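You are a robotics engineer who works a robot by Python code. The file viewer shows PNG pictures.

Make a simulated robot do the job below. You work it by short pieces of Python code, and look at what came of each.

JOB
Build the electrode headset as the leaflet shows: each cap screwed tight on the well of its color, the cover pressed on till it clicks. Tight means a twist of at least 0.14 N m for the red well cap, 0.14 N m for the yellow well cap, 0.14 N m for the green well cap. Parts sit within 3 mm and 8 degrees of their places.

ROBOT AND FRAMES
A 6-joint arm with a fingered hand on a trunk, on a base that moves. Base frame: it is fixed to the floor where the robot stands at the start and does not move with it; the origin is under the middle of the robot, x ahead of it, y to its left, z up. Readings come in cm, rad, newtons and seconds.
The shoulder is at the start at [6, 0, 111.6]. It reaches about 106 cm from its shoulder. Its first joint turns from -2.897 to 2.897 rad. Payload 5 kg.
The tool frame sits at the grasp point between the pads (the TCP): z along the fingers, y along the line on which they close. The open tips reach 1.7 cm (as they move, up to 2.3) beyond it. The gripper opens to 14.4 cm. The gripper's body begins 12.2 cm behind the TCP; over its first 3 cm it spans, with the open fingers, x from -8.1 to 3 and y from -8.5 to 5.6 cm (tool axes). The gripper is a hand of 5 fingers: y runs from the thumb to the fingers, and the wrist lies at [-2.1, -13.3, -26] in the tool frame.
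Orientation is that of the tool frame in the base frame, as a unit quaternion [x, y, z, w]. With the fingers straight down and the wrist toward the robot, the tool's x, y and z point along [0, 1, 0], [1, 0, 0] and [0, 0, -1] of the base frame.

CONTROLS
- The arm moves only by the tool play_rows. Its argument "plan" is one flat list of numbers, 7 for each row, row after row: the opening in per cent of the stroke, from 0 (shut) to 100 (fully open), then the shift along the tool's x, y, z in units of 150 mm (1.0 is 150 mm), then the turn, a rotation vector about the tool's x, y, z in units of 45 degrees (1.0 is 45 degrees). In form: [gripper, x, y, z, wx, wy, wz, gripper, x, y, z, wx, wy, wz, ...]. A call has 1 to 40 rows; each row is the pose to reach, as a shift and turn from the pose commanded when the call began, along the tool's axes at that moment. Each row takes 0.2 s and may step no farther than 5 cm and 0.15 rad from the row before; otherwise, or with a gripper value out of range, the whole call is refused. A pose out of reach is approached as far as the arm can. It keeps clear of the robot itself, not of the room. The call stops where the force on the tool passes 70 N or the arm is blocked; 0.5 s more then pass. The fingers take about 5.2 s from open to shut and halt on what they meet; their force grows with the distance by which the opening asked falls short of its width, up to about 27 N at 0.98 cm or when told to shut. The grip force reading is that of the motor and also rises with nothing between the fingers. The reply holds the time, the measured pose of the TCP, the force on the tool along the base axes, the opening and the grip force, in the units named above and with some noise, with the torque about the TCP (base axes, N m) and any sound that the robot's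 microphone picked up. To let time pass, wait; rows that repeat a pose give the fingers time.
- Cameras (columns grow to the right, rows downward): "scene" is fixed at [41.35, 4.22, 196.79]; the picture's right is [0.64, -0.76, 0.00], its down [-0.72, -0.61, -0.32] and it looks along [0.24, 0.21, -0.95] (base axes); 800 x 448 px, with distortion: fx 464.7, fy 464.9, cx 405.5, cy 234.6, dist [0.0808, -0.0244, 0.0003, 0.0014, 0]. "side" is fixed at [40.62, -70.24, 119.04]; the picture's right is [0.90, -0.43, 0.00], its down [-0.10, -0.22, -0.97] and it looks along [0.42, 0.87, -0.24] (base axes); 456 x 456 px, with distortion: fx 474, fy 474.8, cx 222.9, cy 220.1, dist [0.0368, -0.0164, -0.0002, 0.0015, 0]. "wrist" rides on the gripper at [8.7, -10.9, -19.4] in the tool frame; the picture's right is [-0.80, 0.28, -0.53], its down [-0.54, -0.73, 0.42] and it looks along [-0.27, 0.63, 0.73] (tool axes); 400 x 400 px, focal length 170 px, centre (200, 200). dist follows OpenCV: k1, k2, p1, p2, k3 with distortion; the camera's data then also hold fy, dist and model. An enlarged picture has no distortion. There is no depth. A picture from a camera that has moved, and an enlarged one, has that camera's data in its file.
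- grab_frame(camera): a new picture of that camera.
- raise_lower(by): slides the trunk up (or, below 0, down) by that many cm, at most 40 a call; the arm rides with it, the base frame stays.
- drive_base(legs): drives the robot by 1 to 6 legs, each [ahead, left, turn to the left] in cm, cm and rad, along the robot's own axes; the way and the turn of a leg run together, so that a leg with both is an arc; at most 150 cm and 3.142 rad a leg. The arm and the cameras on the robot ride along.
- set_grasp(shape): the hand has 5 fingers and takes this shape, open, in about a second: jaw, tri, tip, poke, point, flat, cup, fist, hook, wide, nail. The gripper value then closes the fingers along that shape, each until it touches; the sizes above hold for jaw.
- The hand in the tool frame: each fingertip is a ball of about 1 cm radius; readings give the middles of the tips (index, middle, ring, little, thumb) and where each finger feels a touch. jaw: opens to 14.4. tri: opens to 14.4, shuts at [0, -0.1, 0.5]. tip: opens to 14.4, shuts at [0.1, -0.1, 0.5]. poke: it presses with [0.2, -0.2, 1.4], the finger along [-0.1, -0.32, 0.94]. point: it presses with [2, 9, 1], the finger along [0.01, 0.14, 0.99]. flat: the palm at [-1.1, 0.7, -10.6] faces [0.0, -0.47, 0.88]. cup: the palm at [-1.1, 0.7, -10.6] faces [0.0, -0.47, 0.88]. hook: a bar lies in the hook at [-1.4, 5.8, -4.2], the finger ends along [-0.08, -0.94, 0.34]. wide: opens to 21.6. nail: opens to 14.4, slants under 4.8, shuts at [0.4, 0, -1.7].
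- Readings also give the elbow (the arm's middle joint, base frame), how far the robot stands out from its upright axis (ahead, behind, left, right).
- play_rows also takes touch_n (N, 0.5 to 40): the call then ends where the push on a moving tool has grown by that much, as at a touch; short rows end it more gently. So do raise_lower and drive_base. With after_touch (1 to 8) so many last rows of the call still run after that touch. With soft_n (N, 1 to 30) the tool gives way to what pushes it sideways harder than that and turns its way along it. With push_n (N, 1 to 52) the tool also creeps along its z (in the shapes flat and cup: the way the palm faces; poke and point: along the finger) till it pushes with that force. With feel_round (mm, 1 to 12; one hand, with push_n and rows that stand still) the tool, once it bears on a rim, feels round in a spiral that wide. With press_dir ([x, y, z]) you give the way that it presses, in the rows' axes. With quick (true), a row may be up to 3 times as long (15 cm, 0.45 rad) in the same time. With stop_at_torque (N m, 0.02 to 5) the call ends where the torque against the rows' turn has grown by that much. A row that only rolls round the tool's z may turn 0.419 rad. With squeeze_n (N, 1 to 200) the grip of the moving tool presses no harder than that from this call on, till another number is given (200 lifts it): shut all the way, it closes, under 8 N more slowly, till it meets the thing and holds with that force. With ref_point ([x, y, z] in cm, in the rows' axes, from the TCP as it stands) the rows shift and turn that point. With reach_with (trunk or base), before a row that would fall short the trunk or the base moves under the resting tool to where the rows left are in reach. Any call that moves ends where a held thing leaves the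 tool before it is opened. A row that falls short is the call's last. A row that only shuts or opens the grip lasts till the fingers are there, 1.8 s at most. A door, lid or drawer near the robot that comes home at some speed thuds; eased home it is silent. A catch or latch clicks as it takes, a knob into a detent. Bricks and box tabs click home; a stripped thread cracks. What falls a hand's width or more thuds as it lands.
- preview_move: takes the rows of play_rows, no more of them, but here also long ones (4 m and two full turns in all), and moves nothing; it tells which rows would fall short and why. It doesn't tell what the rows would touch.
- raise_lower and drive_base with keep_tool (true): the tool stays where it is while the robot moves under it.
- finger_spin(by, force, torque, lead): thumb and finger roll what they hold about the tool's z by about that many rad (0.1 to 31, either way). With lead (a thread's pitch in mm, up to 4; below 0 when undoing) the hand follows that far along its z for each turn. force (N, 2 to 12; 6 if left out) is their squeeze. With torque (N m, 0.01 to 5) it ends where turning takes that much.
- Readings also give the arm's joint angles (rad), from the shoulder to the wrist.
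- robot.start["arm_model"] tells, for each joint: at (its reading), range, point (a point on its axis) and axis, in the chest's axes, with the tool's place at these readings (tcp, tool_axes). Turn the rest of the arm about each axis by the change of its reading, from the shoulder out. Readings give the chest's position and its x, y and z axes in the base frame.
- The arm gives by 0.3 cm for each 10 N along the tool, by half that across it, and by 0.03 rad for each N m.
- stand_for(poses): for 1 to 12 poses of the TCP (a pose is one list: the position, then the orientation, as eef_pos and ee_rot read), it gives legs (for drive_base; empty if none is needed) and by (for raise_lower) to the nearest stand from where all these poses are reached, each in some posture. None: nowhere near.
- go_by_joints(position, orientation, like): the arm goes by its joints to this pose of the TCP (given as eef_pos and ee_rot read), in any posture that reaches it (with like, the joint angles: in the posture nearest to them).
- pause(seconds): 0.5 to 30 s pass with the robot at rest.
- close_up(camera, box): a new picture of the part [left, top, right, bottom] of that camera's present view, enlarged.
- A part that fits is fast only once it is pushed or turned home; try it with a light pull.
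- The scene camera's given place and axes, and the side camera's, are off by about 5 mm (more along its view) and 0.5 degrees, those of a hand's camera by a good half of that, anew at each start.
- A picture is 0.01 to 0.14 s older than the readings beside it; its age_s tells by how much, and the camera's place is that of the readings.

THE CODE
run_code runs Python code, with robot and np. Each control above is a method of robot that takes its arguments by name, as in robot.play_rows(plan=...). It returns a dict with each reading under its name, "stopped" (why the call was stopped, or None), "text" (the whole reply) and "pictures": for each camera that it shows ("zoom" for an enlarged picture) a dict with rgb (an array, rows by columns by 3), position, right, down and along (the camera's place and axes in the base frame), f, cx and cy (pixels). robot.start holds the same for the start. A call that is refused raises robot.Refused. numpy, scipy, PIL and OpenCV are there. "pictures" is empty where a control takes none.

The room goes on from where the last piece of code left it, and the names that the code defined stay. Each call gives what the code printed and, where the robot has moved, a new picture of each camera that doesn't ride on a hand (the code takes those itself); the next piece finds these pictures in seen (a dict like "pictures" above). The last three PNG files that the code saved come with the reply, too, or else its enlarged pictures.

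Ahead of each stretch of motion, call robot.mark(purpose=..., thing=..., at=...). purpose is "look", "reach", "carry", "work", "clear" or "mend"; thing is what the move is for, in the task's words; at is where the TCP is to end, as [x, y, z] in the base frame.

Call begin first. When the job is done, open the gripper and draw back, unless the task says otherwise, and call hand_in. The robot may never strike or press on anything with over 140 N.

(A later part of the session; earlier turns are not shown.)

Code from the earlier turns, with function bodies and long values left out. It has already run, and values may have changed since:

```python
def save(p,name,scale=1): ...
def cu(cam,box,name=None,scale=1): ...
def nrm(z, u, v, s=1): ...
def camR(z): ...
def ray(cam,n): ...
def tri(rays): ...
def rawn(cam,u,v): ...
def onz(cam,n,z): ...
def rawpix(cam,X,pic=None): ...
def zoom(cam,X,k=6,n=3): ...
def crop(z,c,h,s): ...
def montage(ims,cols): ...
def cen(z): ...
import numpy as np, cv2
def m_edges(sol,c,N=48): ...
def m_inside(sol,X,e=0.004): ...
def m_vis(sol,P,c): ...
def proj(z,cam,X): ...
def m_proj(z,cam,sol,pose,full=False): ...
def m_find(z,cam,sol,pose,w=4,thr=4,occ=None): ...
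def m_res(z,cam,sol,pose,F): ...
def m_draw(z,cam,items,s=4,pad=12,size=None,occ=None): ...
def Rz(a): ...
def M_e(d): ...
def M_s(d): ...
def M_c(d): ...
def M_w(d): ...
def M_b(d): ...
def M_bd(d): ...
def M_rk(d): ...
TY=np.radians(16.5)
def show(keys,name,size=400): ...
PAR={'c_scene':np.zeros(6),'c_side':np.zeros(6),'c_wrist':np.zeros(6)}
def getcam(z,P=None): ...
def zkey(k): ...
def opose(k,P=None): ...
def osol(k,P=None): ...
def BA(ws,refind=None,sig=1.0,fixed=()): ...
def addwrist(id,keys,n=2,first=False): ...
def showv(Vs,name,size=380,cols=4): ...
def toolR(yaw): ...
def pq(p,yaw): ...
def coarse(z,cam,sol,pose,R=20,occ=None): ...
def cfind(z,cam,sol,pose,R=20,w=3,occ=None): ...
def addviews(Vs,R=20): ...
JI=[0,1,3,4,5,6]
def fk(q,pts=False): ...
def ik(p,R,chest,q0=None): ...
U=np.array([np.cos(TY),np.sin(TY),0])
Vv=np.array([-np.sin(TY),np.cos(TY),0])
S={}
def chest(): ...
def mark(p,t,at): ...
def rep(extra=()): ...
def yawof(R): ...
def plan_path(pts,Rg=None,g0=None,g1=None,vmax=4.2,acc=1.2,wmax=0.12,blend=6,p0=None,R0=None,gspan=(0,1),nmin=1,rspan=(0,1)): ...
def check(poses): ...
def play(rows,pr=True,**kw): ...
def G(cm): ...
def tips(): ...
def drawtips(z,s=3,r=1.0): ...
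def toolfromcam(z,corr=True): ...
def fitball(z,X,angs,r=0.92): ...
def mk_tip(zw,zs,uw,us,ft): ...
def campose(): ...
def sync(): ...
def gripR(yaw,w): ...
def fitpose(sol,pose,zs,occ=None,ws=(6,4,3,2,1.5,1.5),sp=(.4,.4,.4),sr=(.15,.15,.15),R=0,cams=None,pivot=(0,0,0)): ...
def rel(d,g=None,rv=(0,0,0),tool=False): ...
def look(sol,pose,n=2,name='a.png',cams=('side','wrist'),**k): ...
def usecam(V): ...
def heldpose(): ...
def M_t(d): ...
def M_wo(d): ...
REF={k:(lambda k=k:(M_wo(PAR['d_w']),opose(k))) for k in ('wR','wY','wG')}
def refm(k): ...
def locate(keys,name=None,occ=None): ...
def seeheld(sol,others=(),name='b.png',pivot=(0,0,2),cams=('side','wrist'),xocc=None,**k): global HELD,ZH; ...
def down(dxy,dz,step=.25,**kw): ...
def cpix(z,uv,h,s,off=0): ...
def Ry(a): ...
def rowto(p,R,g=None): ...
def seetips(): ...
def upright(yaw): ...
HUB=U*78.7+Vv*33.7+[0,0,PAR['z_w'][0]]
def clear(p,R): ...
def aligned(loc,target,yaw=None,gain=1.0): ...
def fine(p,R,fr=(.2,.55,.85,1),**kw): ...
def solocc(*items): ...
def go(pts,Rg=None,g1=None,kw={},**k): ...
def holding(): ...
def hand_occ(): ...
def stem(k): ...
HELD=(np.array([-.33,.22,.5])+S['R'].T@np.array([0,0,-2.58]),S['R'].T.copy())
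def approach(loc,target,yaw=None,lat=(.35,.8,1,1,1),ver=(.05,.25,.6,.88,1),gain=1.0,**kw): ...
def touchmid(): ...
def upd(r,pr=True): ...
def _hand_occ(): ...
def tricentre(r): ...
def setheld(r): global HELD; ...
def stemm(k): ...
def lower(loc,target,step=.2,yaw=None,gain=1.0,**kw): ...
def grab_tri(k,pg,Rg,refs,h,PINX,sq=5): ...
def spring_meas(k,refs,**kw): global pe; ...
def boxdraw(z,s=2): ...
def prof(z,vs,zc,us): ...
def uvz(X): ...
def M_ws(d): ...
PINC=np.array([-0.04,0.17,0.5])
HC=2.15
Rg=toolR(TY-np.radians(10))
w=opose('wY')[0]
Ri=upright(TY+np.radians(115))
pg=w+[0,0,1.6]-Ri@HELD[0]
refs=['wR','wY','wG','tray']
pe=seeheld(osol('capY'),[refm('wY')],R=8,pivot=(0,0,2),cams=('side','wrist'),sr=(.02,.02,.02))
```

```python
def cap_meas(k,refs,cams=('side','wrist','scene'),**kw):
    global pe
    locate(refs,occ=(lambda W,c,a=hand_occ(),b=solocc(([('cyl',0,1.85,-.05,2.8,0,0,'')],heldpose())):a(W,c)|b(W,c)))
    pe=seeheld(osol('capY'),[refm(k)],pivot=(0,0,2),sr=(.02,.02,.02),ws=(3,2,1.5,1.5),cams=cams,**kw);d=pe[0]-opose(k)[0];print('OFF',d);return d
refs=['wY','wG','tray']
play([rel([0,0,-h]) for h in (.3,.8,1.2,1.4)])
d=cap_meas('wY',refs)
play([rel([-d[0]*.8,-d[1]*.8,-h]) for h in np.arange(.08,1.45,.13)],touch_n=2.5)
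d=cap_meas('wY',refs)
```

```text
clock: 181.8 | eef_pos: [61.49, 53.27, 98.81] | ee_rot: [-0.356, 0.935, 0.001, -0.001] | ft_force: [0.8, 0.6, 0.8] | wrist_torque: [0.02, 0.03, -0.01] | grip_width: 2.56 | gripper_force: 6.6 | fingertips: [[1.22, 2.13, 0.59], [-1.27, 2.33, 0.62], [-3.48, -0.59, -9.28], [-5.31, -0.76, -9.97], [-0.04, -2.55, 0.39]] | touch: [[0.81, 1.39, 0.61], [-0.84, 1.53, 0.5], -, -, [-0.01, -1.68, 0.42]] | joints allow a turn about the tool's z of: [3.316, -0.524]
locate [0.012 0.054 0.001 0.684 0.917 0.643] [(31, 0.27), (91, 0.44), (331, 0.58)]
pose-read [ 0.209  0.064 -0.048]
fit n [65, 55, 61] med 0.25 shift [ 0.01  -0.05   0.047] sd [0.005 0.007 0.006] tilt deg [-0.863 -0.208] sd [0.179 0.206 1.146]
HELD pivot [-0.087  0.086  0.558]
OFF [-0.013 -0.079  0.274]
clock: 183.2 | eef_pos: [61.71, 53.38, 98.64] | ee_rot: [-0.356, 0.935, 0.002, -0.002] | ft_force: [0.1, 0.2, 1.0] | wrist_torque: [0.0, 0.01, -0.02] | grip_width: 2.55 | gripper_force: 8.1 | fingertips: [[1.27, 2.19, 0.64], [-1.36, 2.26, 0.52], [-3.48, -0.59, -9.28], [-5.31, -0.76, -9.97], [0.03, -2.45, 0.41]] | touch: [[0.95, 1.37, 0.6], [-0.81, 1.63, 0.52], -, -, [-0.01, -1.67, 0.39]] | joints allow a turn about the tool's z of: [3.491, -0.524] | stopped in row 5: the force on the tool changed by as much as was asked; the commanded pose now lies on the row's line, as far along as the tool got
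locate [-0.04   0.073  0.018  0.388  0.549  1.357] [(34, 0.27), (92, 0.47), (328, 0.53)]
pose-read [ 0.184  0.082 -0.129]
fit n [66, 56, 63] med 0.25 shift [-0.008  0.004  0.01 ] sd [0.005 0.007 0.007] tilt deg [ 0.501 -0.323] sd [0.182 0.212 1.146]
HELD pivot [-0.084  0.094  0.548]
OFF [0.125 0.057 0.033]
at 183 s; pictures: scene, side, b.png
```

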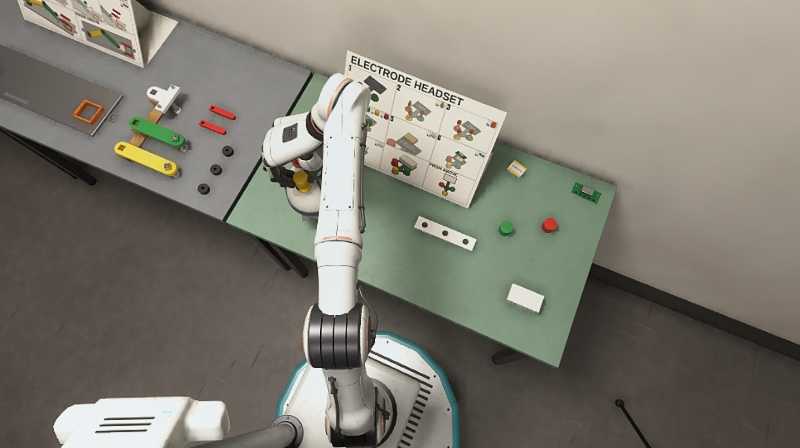

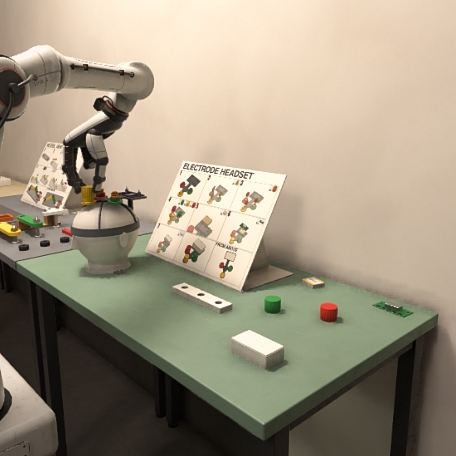

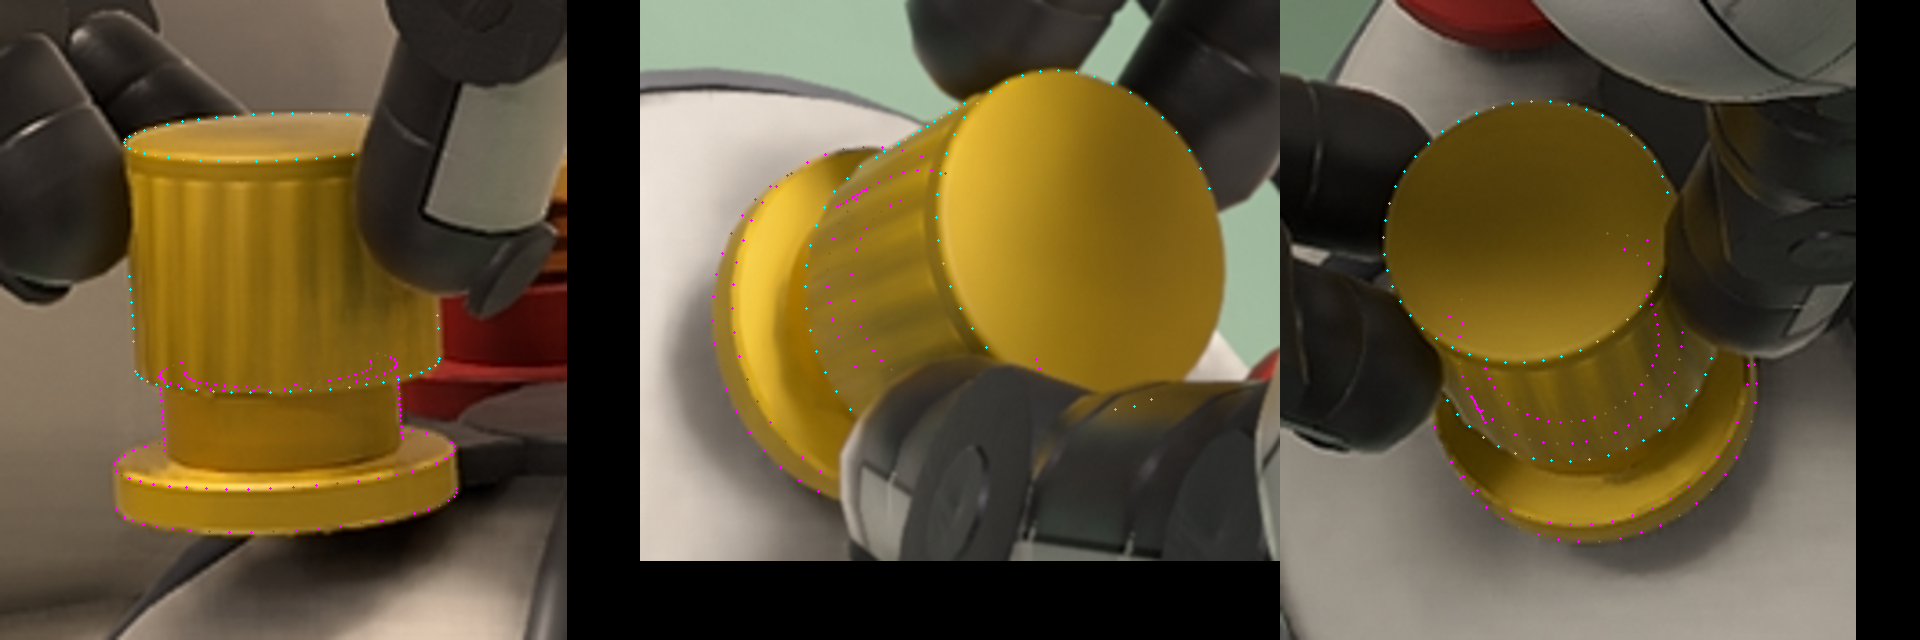

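```python
play([rel([-d[0]*.9,-d[1]*.9,.02])]+[rel([-d[0]*.9,-d[1]*.9,-h]) for h in np.arange(.03,1.2,.12)],touch_n=2.5)
d=cap_meas('wY',refs)
```

```text
clock: 185.0 | eef_pos: [61.36, 53.35, 98.24] | ee_rot: [-0.356, 0.935, 0.001, -0.001] | ft_force: [2.5, -0.3, 0.8] | wrist_torque: [-0.02, 0.0, 0.02] | grip_width: 2.45 | gripper_force: 7.8 | fingertips: [[1.27, 2.11, 0.63], [-1.32, 2.3, 0.58], [-3.48, -0.59, -9.28], [-5.31, -0.76, -9.97], [0.02, -2.63, 0.47]] | touch: [[0.84, 1.26, 0.55], [-0.81, 1.65, 0.52], -, -, [-0.08, -1.76, 0.42]] | joints allow a turn about the tool's z of: [3.491, -0.524] | stopped in row 6: the force on the tool changed by as much as was asked; the commanded pose now lies on the row's line, as far along as the tool got
locate [-0.03   0.108  0.029  1.    -0.344  0.363] [(24, 0.36), (88, 0.42), (328, 0.58)]
pose-read [ 0.323  0.06  -0.07 ]
fit n [68, 60, 65] med 0.27 shift [ 0.051 -0.003 -0.035] sd [0.005 0.007 0.006] tilt deg [-0.341 -0.723] sd [0.182 0.206 1.146]
HELD pivot [-0.12   0.058  0.583]
OFF [-0.004  0.015 -0.343]
at 185 s; pictures: scene, side, b.png
```

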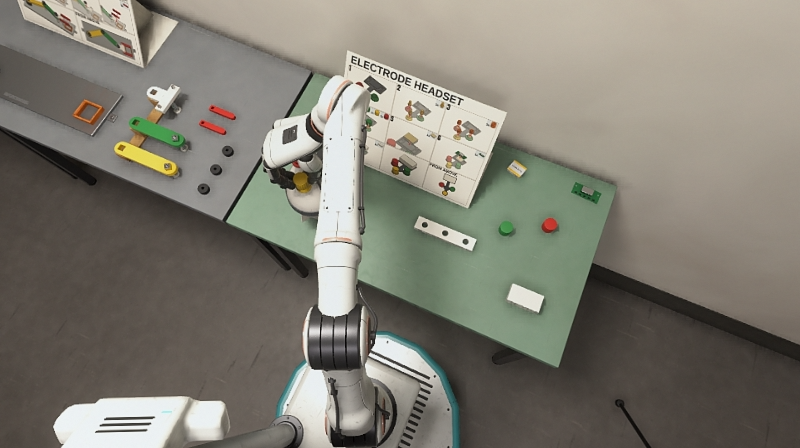

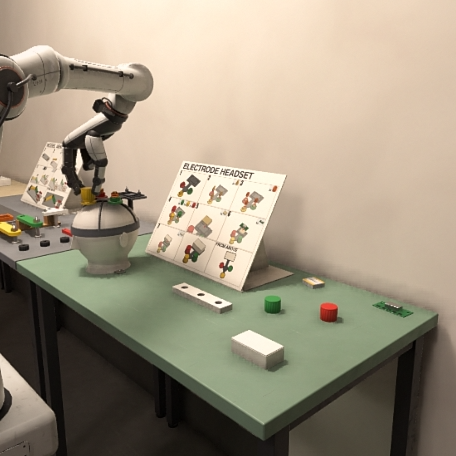

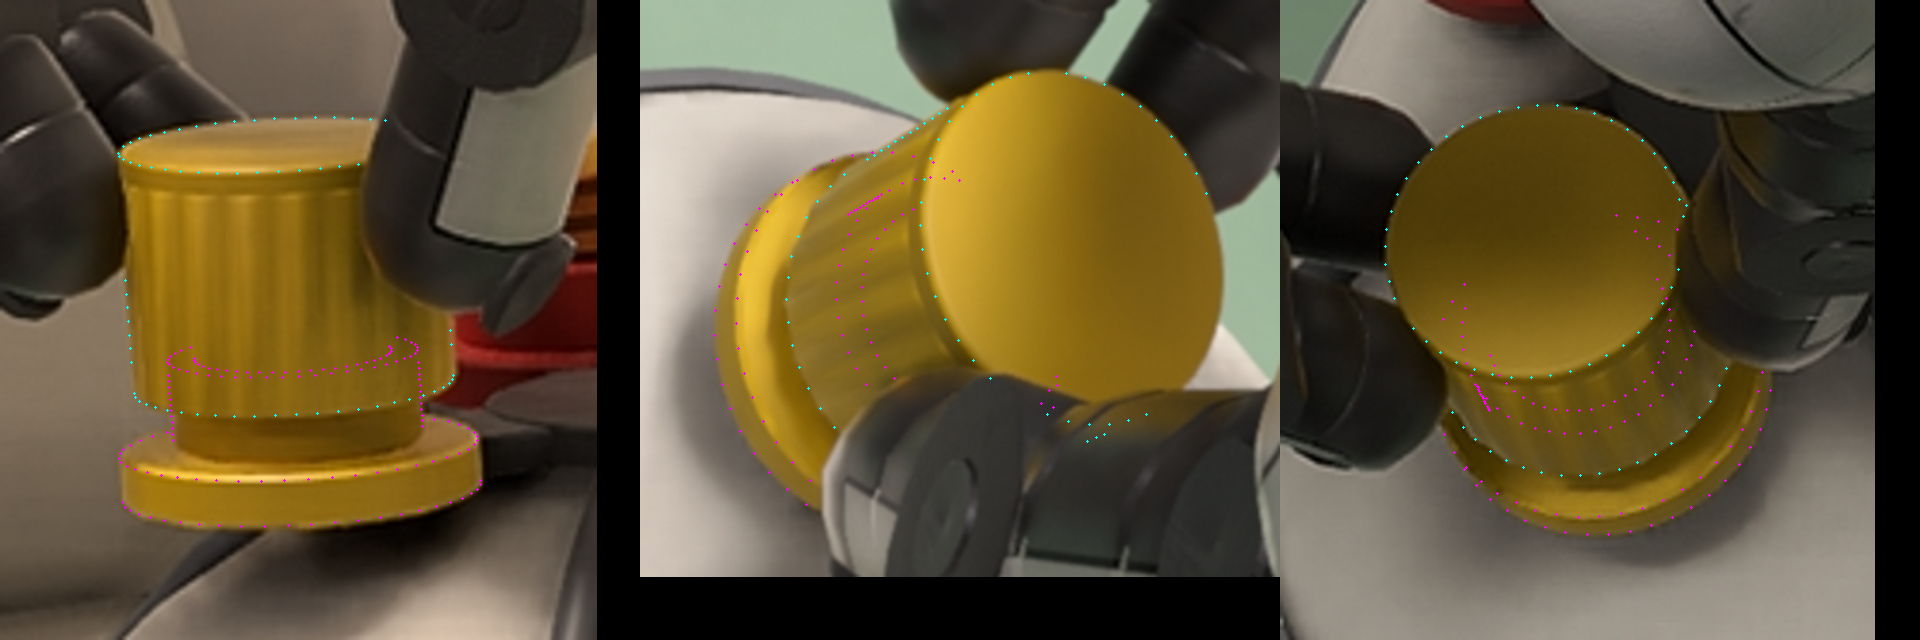

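```python
mark('work','yellow well cap',S['p']-[0,0,.7])
play([rel([.07,0,0])]*5,push_n=3)
d=cap_meas('wY',refs)
```

```text
clock: 186.2 | eef_pos: [61.39, 53.34, 98.22] | ee_rot: [-0.356, 0.934, 0.002, -0.002] | ft_force: [1.2, -0.2, 2.8] | mean force: [0.89, -0.41, 2.16] | wrist_torque: [-0.01, 0.04, 0.0] | grip_width: 2.41 | gripper_force: 9.3 | fingertips: [[1.27, 2.11, 0.63], [-1.32, 2.3, 0.58], [-3.48, -0.59, -9.28], [-5.31, -0.76, -9.97], [-0.06, -2.57, 0.39]] | touch: [[0.76, 1.44, 0.58], [-0.85, 1.61, 0.51], -, -, [-0.05, -1.72, 0.43]] | joints allow a turn about the tool's z of: [3.491, -0.524]
locate [-0.033  0.124  0.001 -0.06  -0.008 -0.447] [(27, 0.41), (88, 0.49), (328, 0.54)]
pose-read [ 0.299  0.053 -0.04 ]
fit n [68, 56, 61] med 0.26 shift [-0.001  0.023 -0.011] sd [0.005 0.007 0.006] tilt deg [-0.341 -0.746] sd [0.185 0.208 1.146]
HELD pivot [-0.134  0.076  0.594]
OFF [-0.001  0.022 -0.344]
at 186 s; pictures: scene, side, b.png
```

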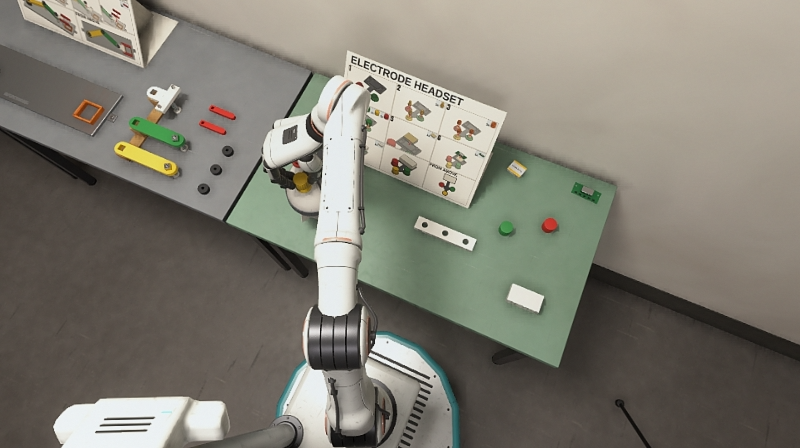

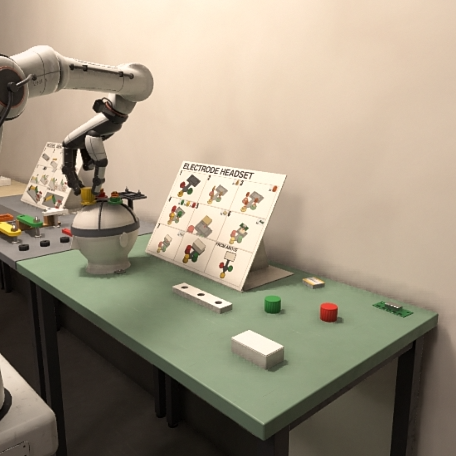

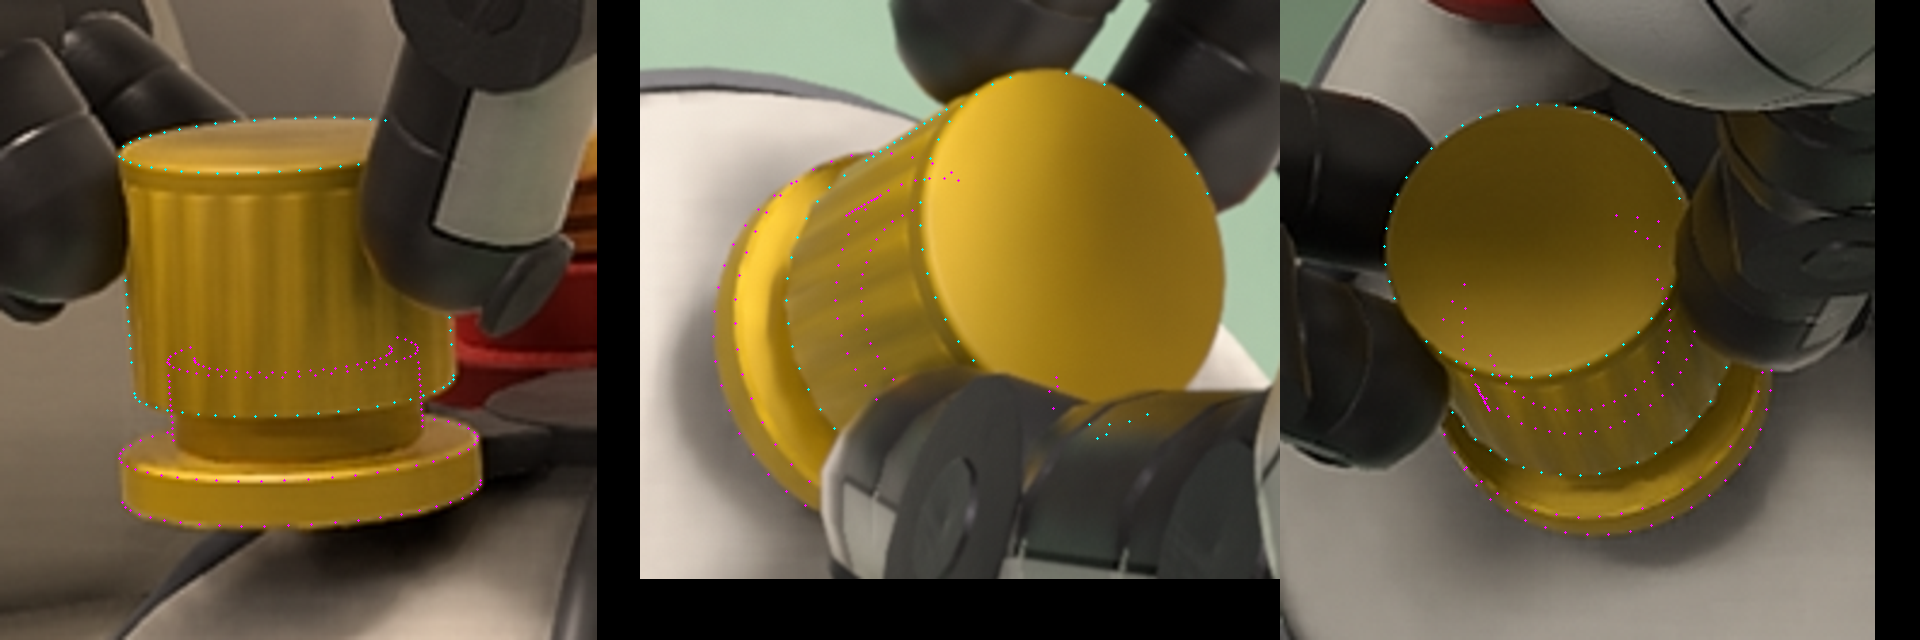

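```python
def tyaw(): return np.degrees(yawof(S['R'])-TY)
def turnrows(deg,axis,wmax=.13,acc=.045,drift=(0,0,0),g=None):
    A=np.radians(abs(deg));n=1
    while True:
        i=np.arange(n);v=np.minimum(wmax,acc*np.minimum(i+.8,n-i-.2))
        if v.sum()>=A: break
        n+=1
    f=np.cumsum(v)/v.sum();rows=[]
    for a in f:
        dR=Rz(np.radians(deg)*a);p=axis+dR@(S['p']-axis)+np.array(drift)*a
        rows.append([S['g'] if g is None else g,*(S['R'].T@(p-S['p'])/15),*(S['R'].T@np.array([0,0,np.radians(deg)*a])/(np.pi/4))])
    return rows
play(turnrows(-85,w,drift=(.1,.06,0)),push_n=3,stop_at_torque=.12,squeeze_n=12)
refs=['wY','wG','wR','rk']
d=cap_meas('wY',refs,cams=('side','wrist'));print(tyaw())
```

```text
clock: 189.4 | eef_pos: [61.47, 53.55, 98.23] | ee_rot: [0.369, 0.93, 0.003, 0.001] | ft_force: [1.7, -0.1, 1.9] | wrist_torque: [0.0, -0.01, 0.05] | grip_width: 2.5 | gripper_force: 12.2 | fingertips: [[1.27, 2.11, 0.63], [-1.22, 2.4, 0.46], [-3.48, -0.59, -9.28], [-5.31, -0.76, -9.97], [-0.06, -2.57, 0.39]] | touch: [[0.91, 1.4, 0.44], [-0.8, 1.67, 0.44], -, -, [0.03, -1.72, 0.41]] | joints allow a turn about the tool's z of: [1.92, -2.094]
locate [ 0.114  0.168  0.125  3.511 -1.091 -0.532] [(34, 0.4), (0, nan), (55, 0.32), (205, 0.11)]
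pose-read [ 0.155  0.    -0.211]
fit n [66, 60] med 0.29 shift [-0.024  0.074  0.096] sd [0.007 0.007 0.007] tilt deg [-0.98  -0.462] sd [0.267 0.226 1.146]
HELD pivot [-0.067  0.114  0.498]
OFF [ 0.04   0.063 -0.408]
30.287312745494074
at 189 s; pictures: scene, side, b.png
```

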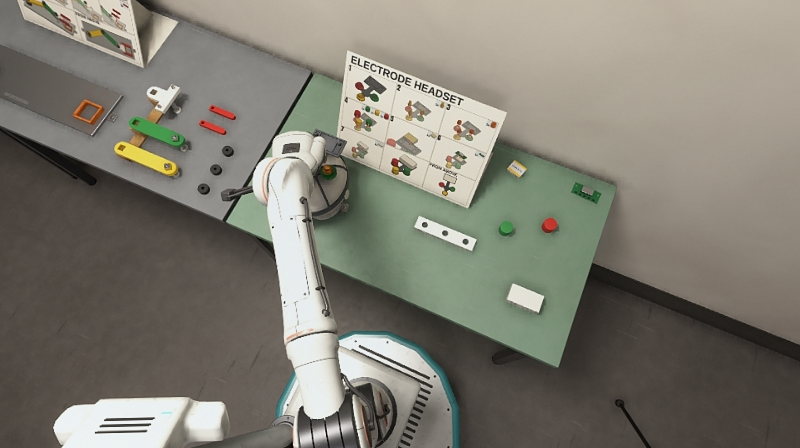

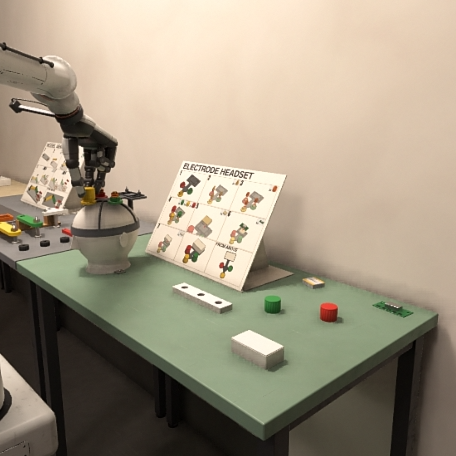

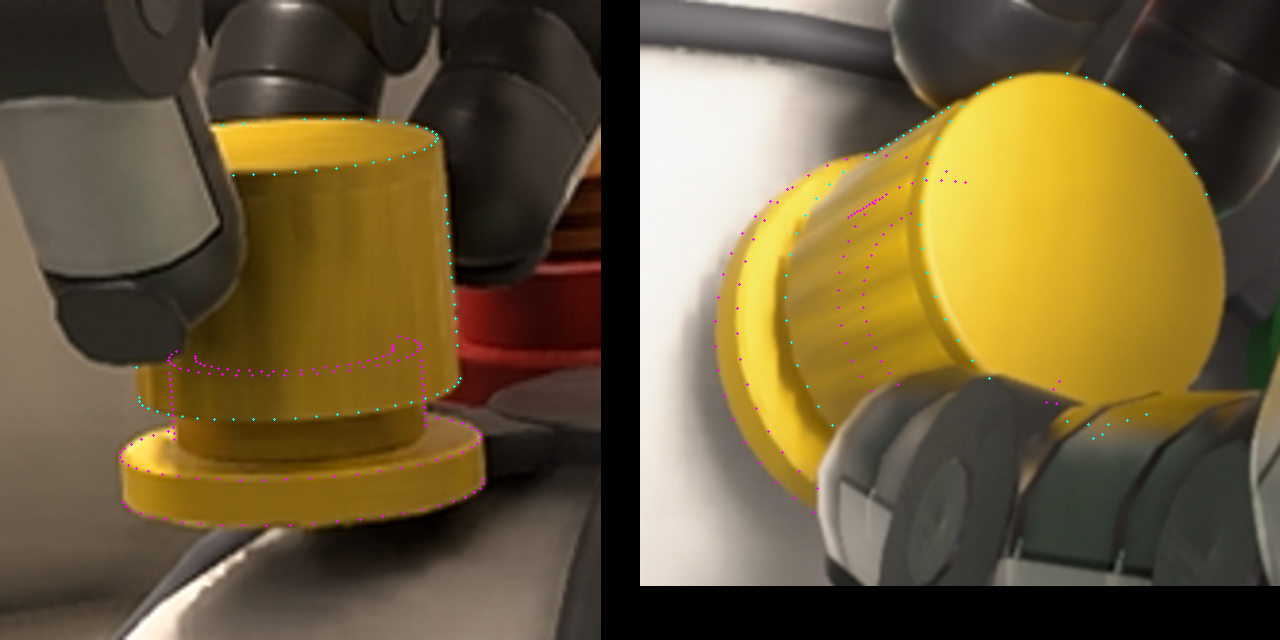

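```python
play(turnrows(-82,w,drift=(.08,0,0)),push_n=3,stop_at_torque=.12,squeeze_n=12)
def capz(k,name='b.png',cams=('side',)):
    w=opose(k)[0];zs=[zoom(c,w+[0,0,.5]) for c in cams];occ=hand_occ()
    p=fitpose(osol('capY'),(w+[0,0,CZ[k]],np.eye(3)),zs,occ,ws=(3,2,1.5),sp=(.02,.02,.3),sr=(.01,.01,.01));CZ[k]=p[0][2]-w[2]
    montage([m_draw(z,getcam(z),[(osol('capY'),p)],size=700,pad=60,occ=occ) for z in zs],len(zs)).save(name);print('cap bottom',round(CZ[k],3));return CZ[k]
CZ={'wY':-.46};sync();capz('wY');print(tyaw())
```

```text
clock: 192.6 | eef_pos: [61.64, 53.71, 98.01] | ee_rot: [0.888, 0.459, 0.003, 0.004] | ft_force: [0.3, -5.1, 4.1] | wrist_torque: [-0.05, -0.03, 0.04] | grip_width: 2.5 | gripper_force: 12.2 | fingertips: [[1.27, 2.11, 0.63], [-1.22, 2.4, 0.46], [-3.48, -0.59, -9.28], [-5.31, -0.76, -9.97], [-0.02, -2.42, 0.36]] | touch: [[0.89, 1.35, 0.44], [-0.78, 1.71, 0.53], -, -, [-0.01, -1.64, 0.43]] | joints allow a turn about the tool's z of: [0.524, -3.491]
cam-read [0.005 0.159 0.025] [3.328 1.364 1.029]
fit n [69] med 0.25 shift [-0.001 -0.001  0.022] sd [0.01  0.02  0.008] tilt deg [-0.402 -0.811] sd [0.268 0.287 0.573]
cap bottom -0.438
-51.873301645345606
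at 193 s; pictures: scene, side, b.png
```

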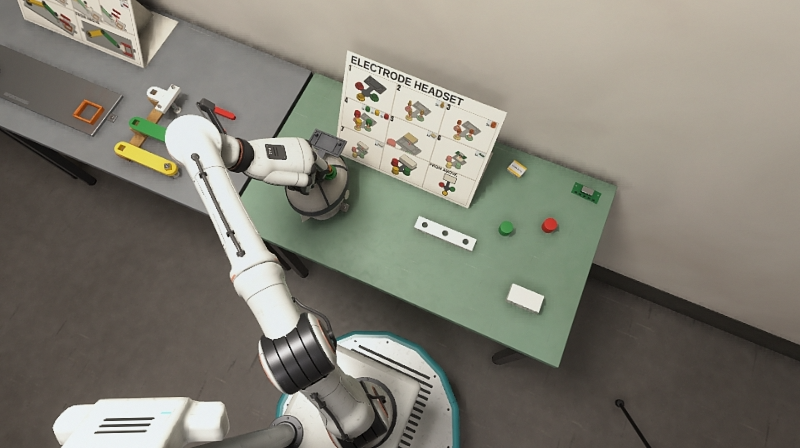

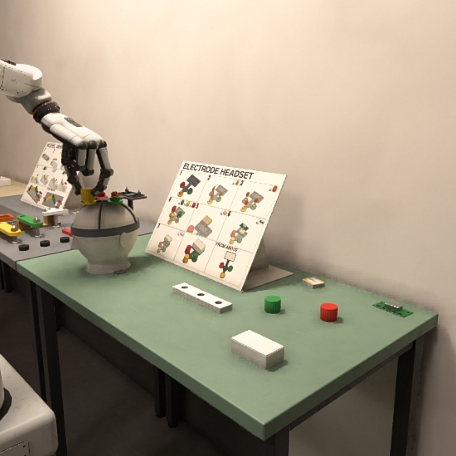

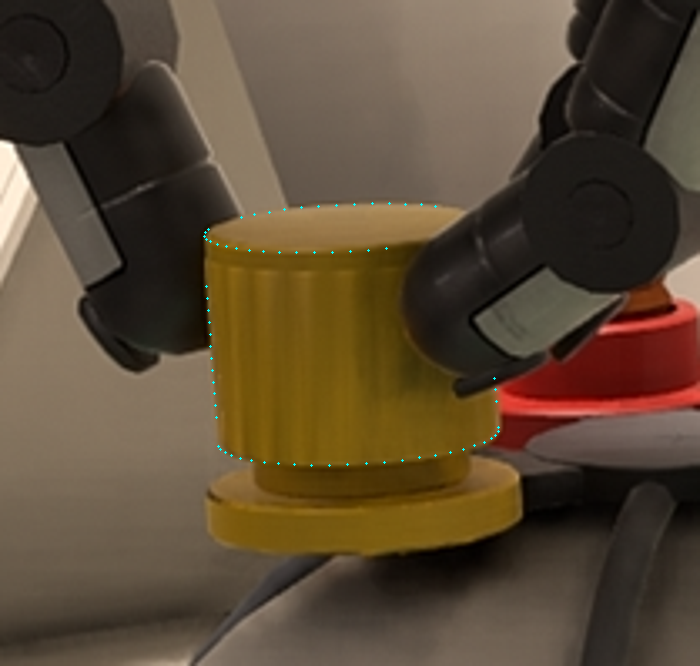

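```python
def rewind(k,to,bias=(0,0,0)):
    w=opose(k)[0];g=G(4.5);A=np.radians(to-tyaw());n=1
    while True:
        i=np.arange(n);v=np.minimum(.25,.07*np.minimum(i+.8,n-i-.2))
        if v.sum()>=A: break
        n+=1
    f=np.cumsum(v)/v.sum()
    play([[g,0,0,0,0,0,0]]+[[g,0,0,0,0,0,-A*a/(np.pi/4)] for a in f])
def regrip(k,refs,sq=12,yaw=None):
    w=opose(k)[0];cp=(w+[0,0,CZ[k]],np.eye(3))
    locate(refs,occ=(lambda W,c,a=hand_occ(),b=solocc(([('cyl',0,1.85,-.05,2.8,0,0,'')],cp)):a(W,c)|b(W,c)))
    Rg=toolR(yawof(S['R']));pg=cp[0]+[0,0,HC]-Rg@[-.05,.1,.5];print('regrip err',S['p']-pg)
    assert np.linalg.norm(S['p']-pg)<.7
    play([rowto(pg,Rg),rowto(pg,Rg,0)],squeeze_n=sq)
    assert all(S['touch'][i] for i in (0,1,4))
    S['p'],S['R']=pg,Rg
rewind('wY',115)
regrip('wY',['wY','wG','tray'])
capz('wY')
```

```text
clock: 197.7 | eef_pos: [61.77, 53.65, 97.8] | ee_rot: [-0.355, 0.935, -0.004, 0.0] | ft_force: [0.0, 0.0, -0.1] | wrist_torque: [0.01, 0.03, 0.01] | grip_width: 4.44 | gripper_force: 0.0 | fingertips: [[1.24, 3.22, 0.59], [-1.14, 3.22, 0.6], [-3.51, -1.02, -7.82], [-5.1, -1.07, -8.84], [0.0, -3.37, 0.41]] | joints allow a turn about the tool's z of: [3.491, -0.524]
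locate [ 0.015  0.049 -0.062 -0.334  2.221 -1.44 ] [(36, 0.44), (63, 0.43), (319, 0.55)]
pose-read [0.174 0.164 0.096]
regrip err [ 0.167  0.378 -0.246]
clock: 199.4 | eef_pos: [61.57, 53.36, 98.16] | ee_rot: [-0.355, 0.935, 0.0, -0.003] | ft_force: [-1.1, 1.3, -0.2] | wrist_torque: [0.05, 0.0, 0.03] | grip_width: 2.52 | gripper_force: 8.4 | fingertips: [[1.19, 2.18, 0.62], [-1.33, 2.29, 0.51], [-3.53, -0.99, -8.54], [-5.11, -1.01, -9.38], [0.02, -2.6, 0.4]] | touch: [[0.74, 1.46, 0.56], [-0.96, 1.65, 0.57], -, -, [-0.02, -1.68, 0.41]] | joints allow a turn about the tool's z of: [3.491, -0.524]
fit n [68] med 0.25 shift [ 0.011 -0.003  0.001] sd [0.011 0.02  0.007] tilt deg [-0.298 -0.911] sd [0.243 0.277 0.573]
cap bottom -0.437
at 199 s; pictures: scene, side, b.png
```

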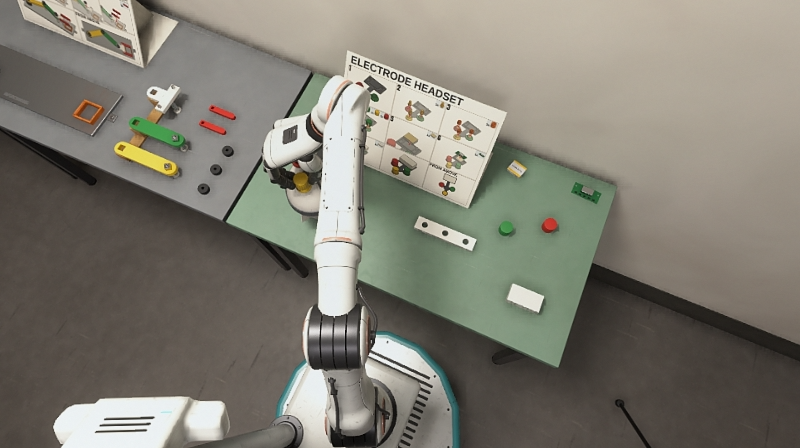

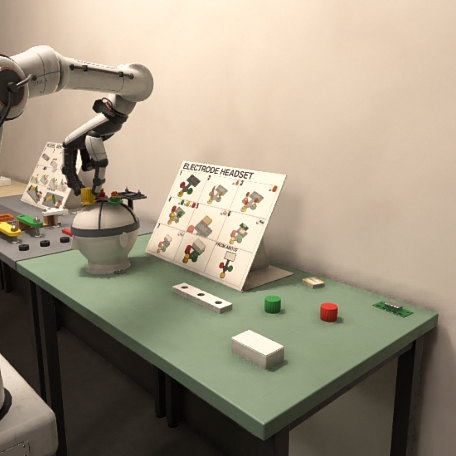

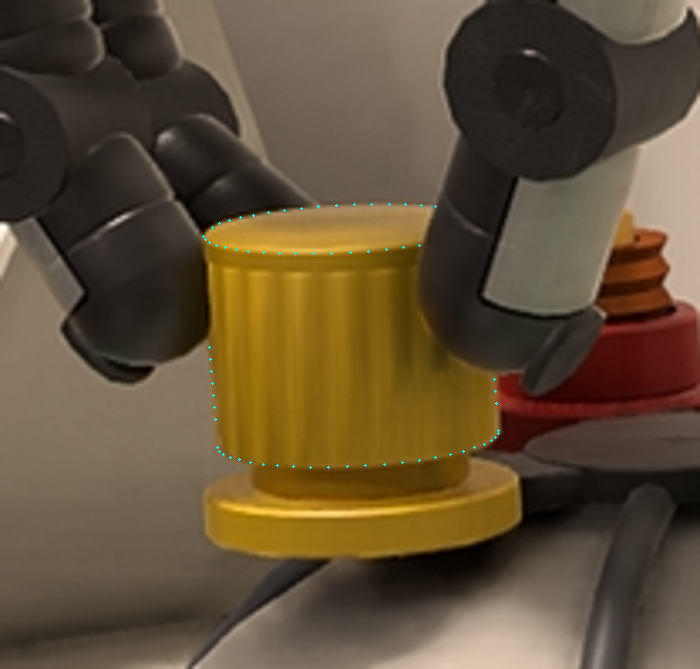

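```python
play(turnrows(-167,w,wmax=.085,drift=(.08,0.02,0)),push_n=2,stop_at_torque=.12,squeeze_n=10)
sync();CZ['wY']-=.06;capz('wY');print(tyaw())
```

```text
clock: 207.0 | eef_pos: [61.68, 53.59, 98.09] | ee_rot: [0.89, 0.455, 0.002, -0.001] | ft_force: [2.0, 3.0, 3.6] | wrist_torque: [-0.01, 0.0, 0.0] | grip_width: 2.59 | gripper_force: 9.7 | fingertips: [[1.24, 2.06, 0.44], [-1.2, 2.27, 0.55], [-3.62, -0.62, -9.31], [-5.19, -0.79, -10.03], [-0.02, -2.44, 0.43]] | touch: [[0.7, 1.66, 0.5], [-0.89, 1.49, 0.6], -, -, [0.18, -1.71, 0.42]] | joints allow a turn about the tool's z of: [0.524, -3.491]
cam-read [-0.039  0.105 -0.15 ] [ 2.047 -2.405 -1.338]
fit n [66] med 0.23 shift [ 0.008 -0.003 -0.036] sd [0.01  0.02  0.008] tilt deg [-0.381 -0.949] sd [0.272 0.286 0.573]
cap bottom -0.533
-52.290539471112304
at 207 s; pictures: scene, side, b.png
```

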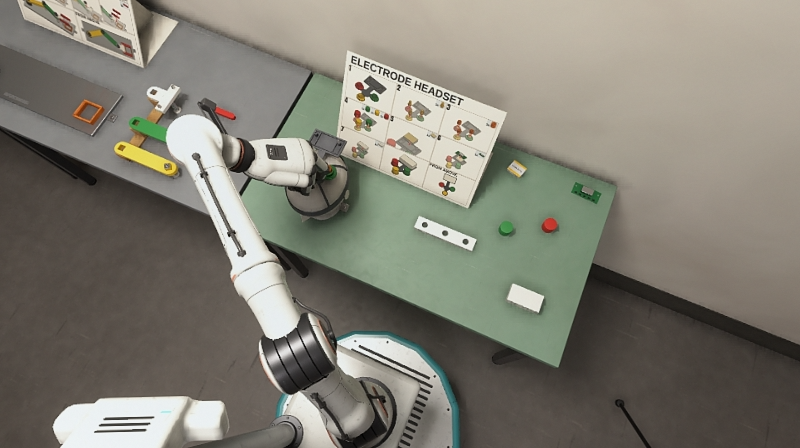

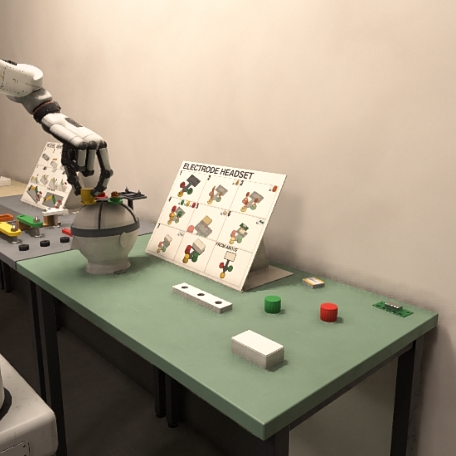

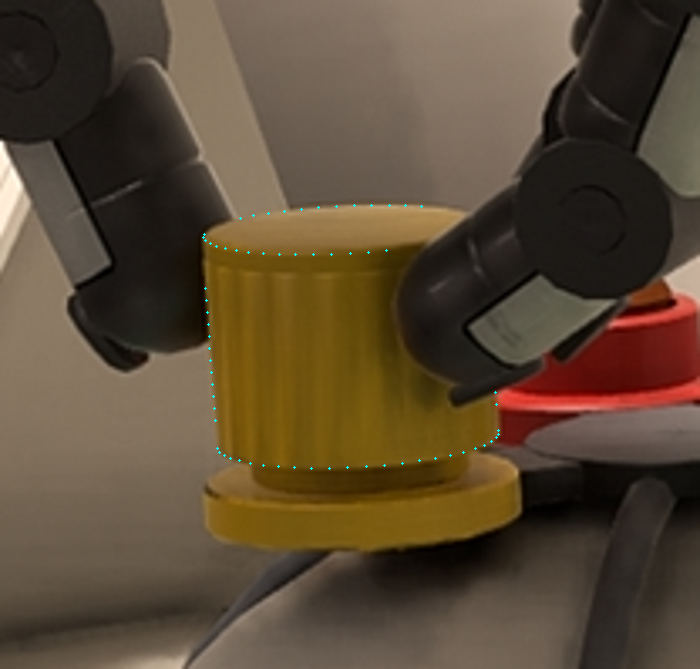

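```python
def stroke(k,refs,a0=122,a1=-56,wmax=.1,drift=(.12,.04,0)):
    w=opose(k)[0]
    rewind(k,a0);regrip(k,refs,sq=10)
    play(turnrows(a1-tyaw(),w,wmax=wmax,drift=drift),push_n=2,stop_at_torque=.12,squeeze_n=10);st=S['stopped']
    sync();CZ[k]-=.1*(a0-tyaw())/178;capz(k);print('yaw',round(tyaw(),1),'\n');return st
for i in range(3):
    if stroke('wY',['wY','wG','tray']): break
```

```text
clock: 212.8 | eef_pos: [61.67, 53.46, 97.91] | ee_rot: [-0.414, 0.91, 0.002, 0.001] | ft_force: [1.3, -1.2, -0.5] | wrist_torque: [0.03, -0.03, 0.03] | grip_width: 4.48 | gripper_force: 0.0 | fingertips: [[1.35, 3.2, 0.53], [-1.22, 3.26, 0.52], [-3.42, -1.04, -7.97], [-5.18, -1.17, -8.75], [0.04, -3.44, 0.36]] | joints allow a turn about the tool's z of: [3.491, -0.349]
locate [-0.05   0.014 -0.083 -0.972  1.553  0.831] [(35, 0.33), (81, 0.47), (336, 0.59)]
pose-read [ 0.17   0.149 -0.097]
regrip err [ 0.05   0.169 -0.235]
clock: 214.4 | eef_pos: [61.54, 53.4, 98.24] | ee_rot: [-0.415, 0.91, 0.0, -0.005] | ft_force: [-0.9, -0.5, 0.3] | wrist_torque: [0.02, -0.01, 0.02] | grip_width: 2.54 | gripper_force: 6.7 | fingertips: [[1.2, 2.18, 0.54], [-1.15, 2.3, 0.61], [-3.53, -1.0, -8.56], [-5.07, -1.09, -9.42], [0.03, -2.56, 0.54]] | touch: [[0.68, 1.45, 0.61], [-1.06, 1.44, 0.64], -, -, [-0.11, -1.79, 0.47]] | joints allow a turn about the tool's z of: [3.491, -0.349]
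clock: 221.3 | eef_pos: [61.66, 53.56, 98.01] | ee_rot: [0.904, 0.427, 0.001, 0.0] | ft_force: [2.6, 0.8, 3.2] | wrist_torque: [-0.03, -0.06, 0.02] | grip_width: 2.89 | gripper_force: 9.8 | fingertips: [[1.21, 2.12, 0.5], [-1.22, 2.25, 0.54], [-3.6, -0.57, -9.26], [-5.31, -0.86, -9.97], [-0.11, -2.61, 0.46]] | touch: [[0.78, 1.47, 0.46], [-0.99, 1.58, 0.44], -, -, [-0.21, -1.72, 0.41]] | joints allow a turn about the tool's z of: [0.524, -3.491]
cam-read [ 0.059  0.102 -0.117] [ 1.109 -1.28   1.948]
fit n [69] med 0.22 shift [ 0.008 -0.003  0.004] sd [0.01  0.02  0.008] tilt deg [-0.473 -0.953] sd [0.262 0.282 0.573]
cap bottom -0.63
yaw -56.0 

clock: 226.4 | eef_pos: [61.63, 53.54, 97.97] | ee_rot: [-0.41, 0.912, 0.0, 0.0] | ft_force: [0.0, -0.2, -0.6] | wrist_torque: [0.02, 0.0, -0.03] | grip_width: 4.58 | gripper_force: 0.1 | fingertips: [[1.2, 3.21, 0.41], [-1.28, 3.17, 0.61], [-3.49, -1.03, -7.91], [-5.11, -1.18, -8.86], [0.04, -3.29, 0.35]] | joints allow a turn about the tool's z of: [3.491, -0.349]
locate [-0.103 -0.05   0.052  0.371  2.142  4.529] [(34, 0.22), (83, 0.49), (332, 0.48)]
pose-read [ 0.224  0.164 -0.18 ]
regrip err [ 0.064  0.265 -0.161]
clock: 228.8 | eef_pos: [61.66, 53.51, 98.0] | ee_rot: [-0.412, 0.911, -0.003, -0.004] | ft_force: [-0.6, -1.6, -0.8] | wrist_torque: [0.01, 0.0, -0.02] | grip_width: 2.45 | gripper_force: 9.5 | fingertips: [[1.19, 2.2, 0.63], [-1.33, 2.31, 0.57], [-3.66, -0.64, -9.16], [-5.09, -0.81, -9.95], [0.03, -2.57, 0.45]] | touch: [[0.89, 1.52, 0.63], [-0.77, 1.55, 0.5], -, -, [-0.05, -1.7, 0.44]] | joints allow a turn about the tool's z of: [3.491, -0.349]
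clock: 235.8 | eef_pos: [61.5, 53.61, 97.76] | ee_rot: [0.903, 0.43, 0.0, -0.001] | ft_force: [0.5, -3.1, 2.9] | wrist_torque: [0.0, -0.07, 0.05] | grip_width: 2.66 | gripper_force: 10.0 | fingertips: [[1.34, 2.24, 0.64], [-1.32, 2.32, 0.48], [-3.44, -0.61, -9.34], [-5.09, -0.81, -9.95], [0.04, -2.56, 0.46]] | touch: [[1.03, 1.54, 0.66], [-0.81, 1.71, 0.46], -, -, [-0.08, -1.63, 0.37]] | joints allow a turn about the tool's z of: [0.524, -3.491]
cam-read [ 0.024 -0.006 -0.028] [ 2.643 -0.888 -1.656]
fit n [69] med 0.27 shift [-0.004 -0.     0.   ] sd [0.01  0.02  0.008] tilt deg [-0.327 -0.723] sd [0.262 0.283 0.573]
cap bottom -0.729
yaw -55.5 

clock: 241.1 | eef_pos: [61.69, 53.74, 97.76] | ee_rot: [-0.411, 0.912, -0.001, -0.003] | ft_force: [-0.2, -0.1, 0.0] | wrist_torque: [0.01, -0.02, -0.01] | grip_width: 4.55 | gripper_force: 0.0 | fingertips: [[1.28, 3.31, 0.58], [-1.24, 3.32, 0.53], [-3.49, -1.01, -7.91], [-5.16, -1.18, -8.86], [0.01, -3.37, 0.44]] | joints allow a turn about the tool's z of: [3.491, -0.349]
locate [ 0.041  0.063 -0.035  0.023  1.465 -1.506] [(35, 0.31), (82, 0.5), (322, 0.5)]
pose-read [ 0.154  0.08  -0.177]
regrip err [ 0.054  0.381 -0.268]
clock: 242.8 | eef_pos: [61.62, 53.27, 97.94] | ee_rot: [-0.411, 0.912, 0.0, -0.004] | ft_force: [-0.9, 0.4, 0.6] | wrist_torque: [-0.02, 0.05, -0.03] | grip_width: 2.83 | gripper_force: 6.8 | fingertips: [[1.22, 2.15, 0.63], [-1.21, 2.27, 0.47], [-3.49, -0.95, -8.49], [-5.12, -1.04, -9.4], [-0.08, -2.59, 0.49]] | touch: [[0.93, 1.38, 0.64], [-0.76, 1.74, 0.51], -, -, [-0.1, -1.75, 0.26]] | joints allow a turn about the tool's z of: [3.491, -0.349]
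clock: 249.7 | eef_pos: [61.66, 53.56, 97.65] | ee_rot: [0.904, 0.427, 0.003, 0.001] | ft_force: [3.5, 3.7, 2.8] | wrist_torque: [-0.01, -0.05, 0.02] | grip_width: 2.82 | gripper_force: 9.9 | fingertips: [[1.22, 2.15, 0.63], [-1.3, 2.31, 0.52], [-3.66, -0.68, -9.24], [-5.23, -0.71, -10.03], [-0.01, -2.45, 0.28]] | touch: [[0.86, 1.35, 0.45], [-0.89, 1.6, 0.52], -, -, [-0.03, -1.57, 0.35]] | joints allow a turn about the tool's z of: [0.524, -3.491]
cam-read [-0.011  0.257 -0.162] [ 1.399 -0.546  1.323]
fit n [68] med 0.18 shift [ 0.003 -0.002  0.007] sd [0.009 0.02  0.008] tilt deg [-0.306 -0.821] sd [0.282 0.282 0.573]
cap bottom -0.822
yaw -56.0
at 250 s; pictures: scene, side, b.png
```

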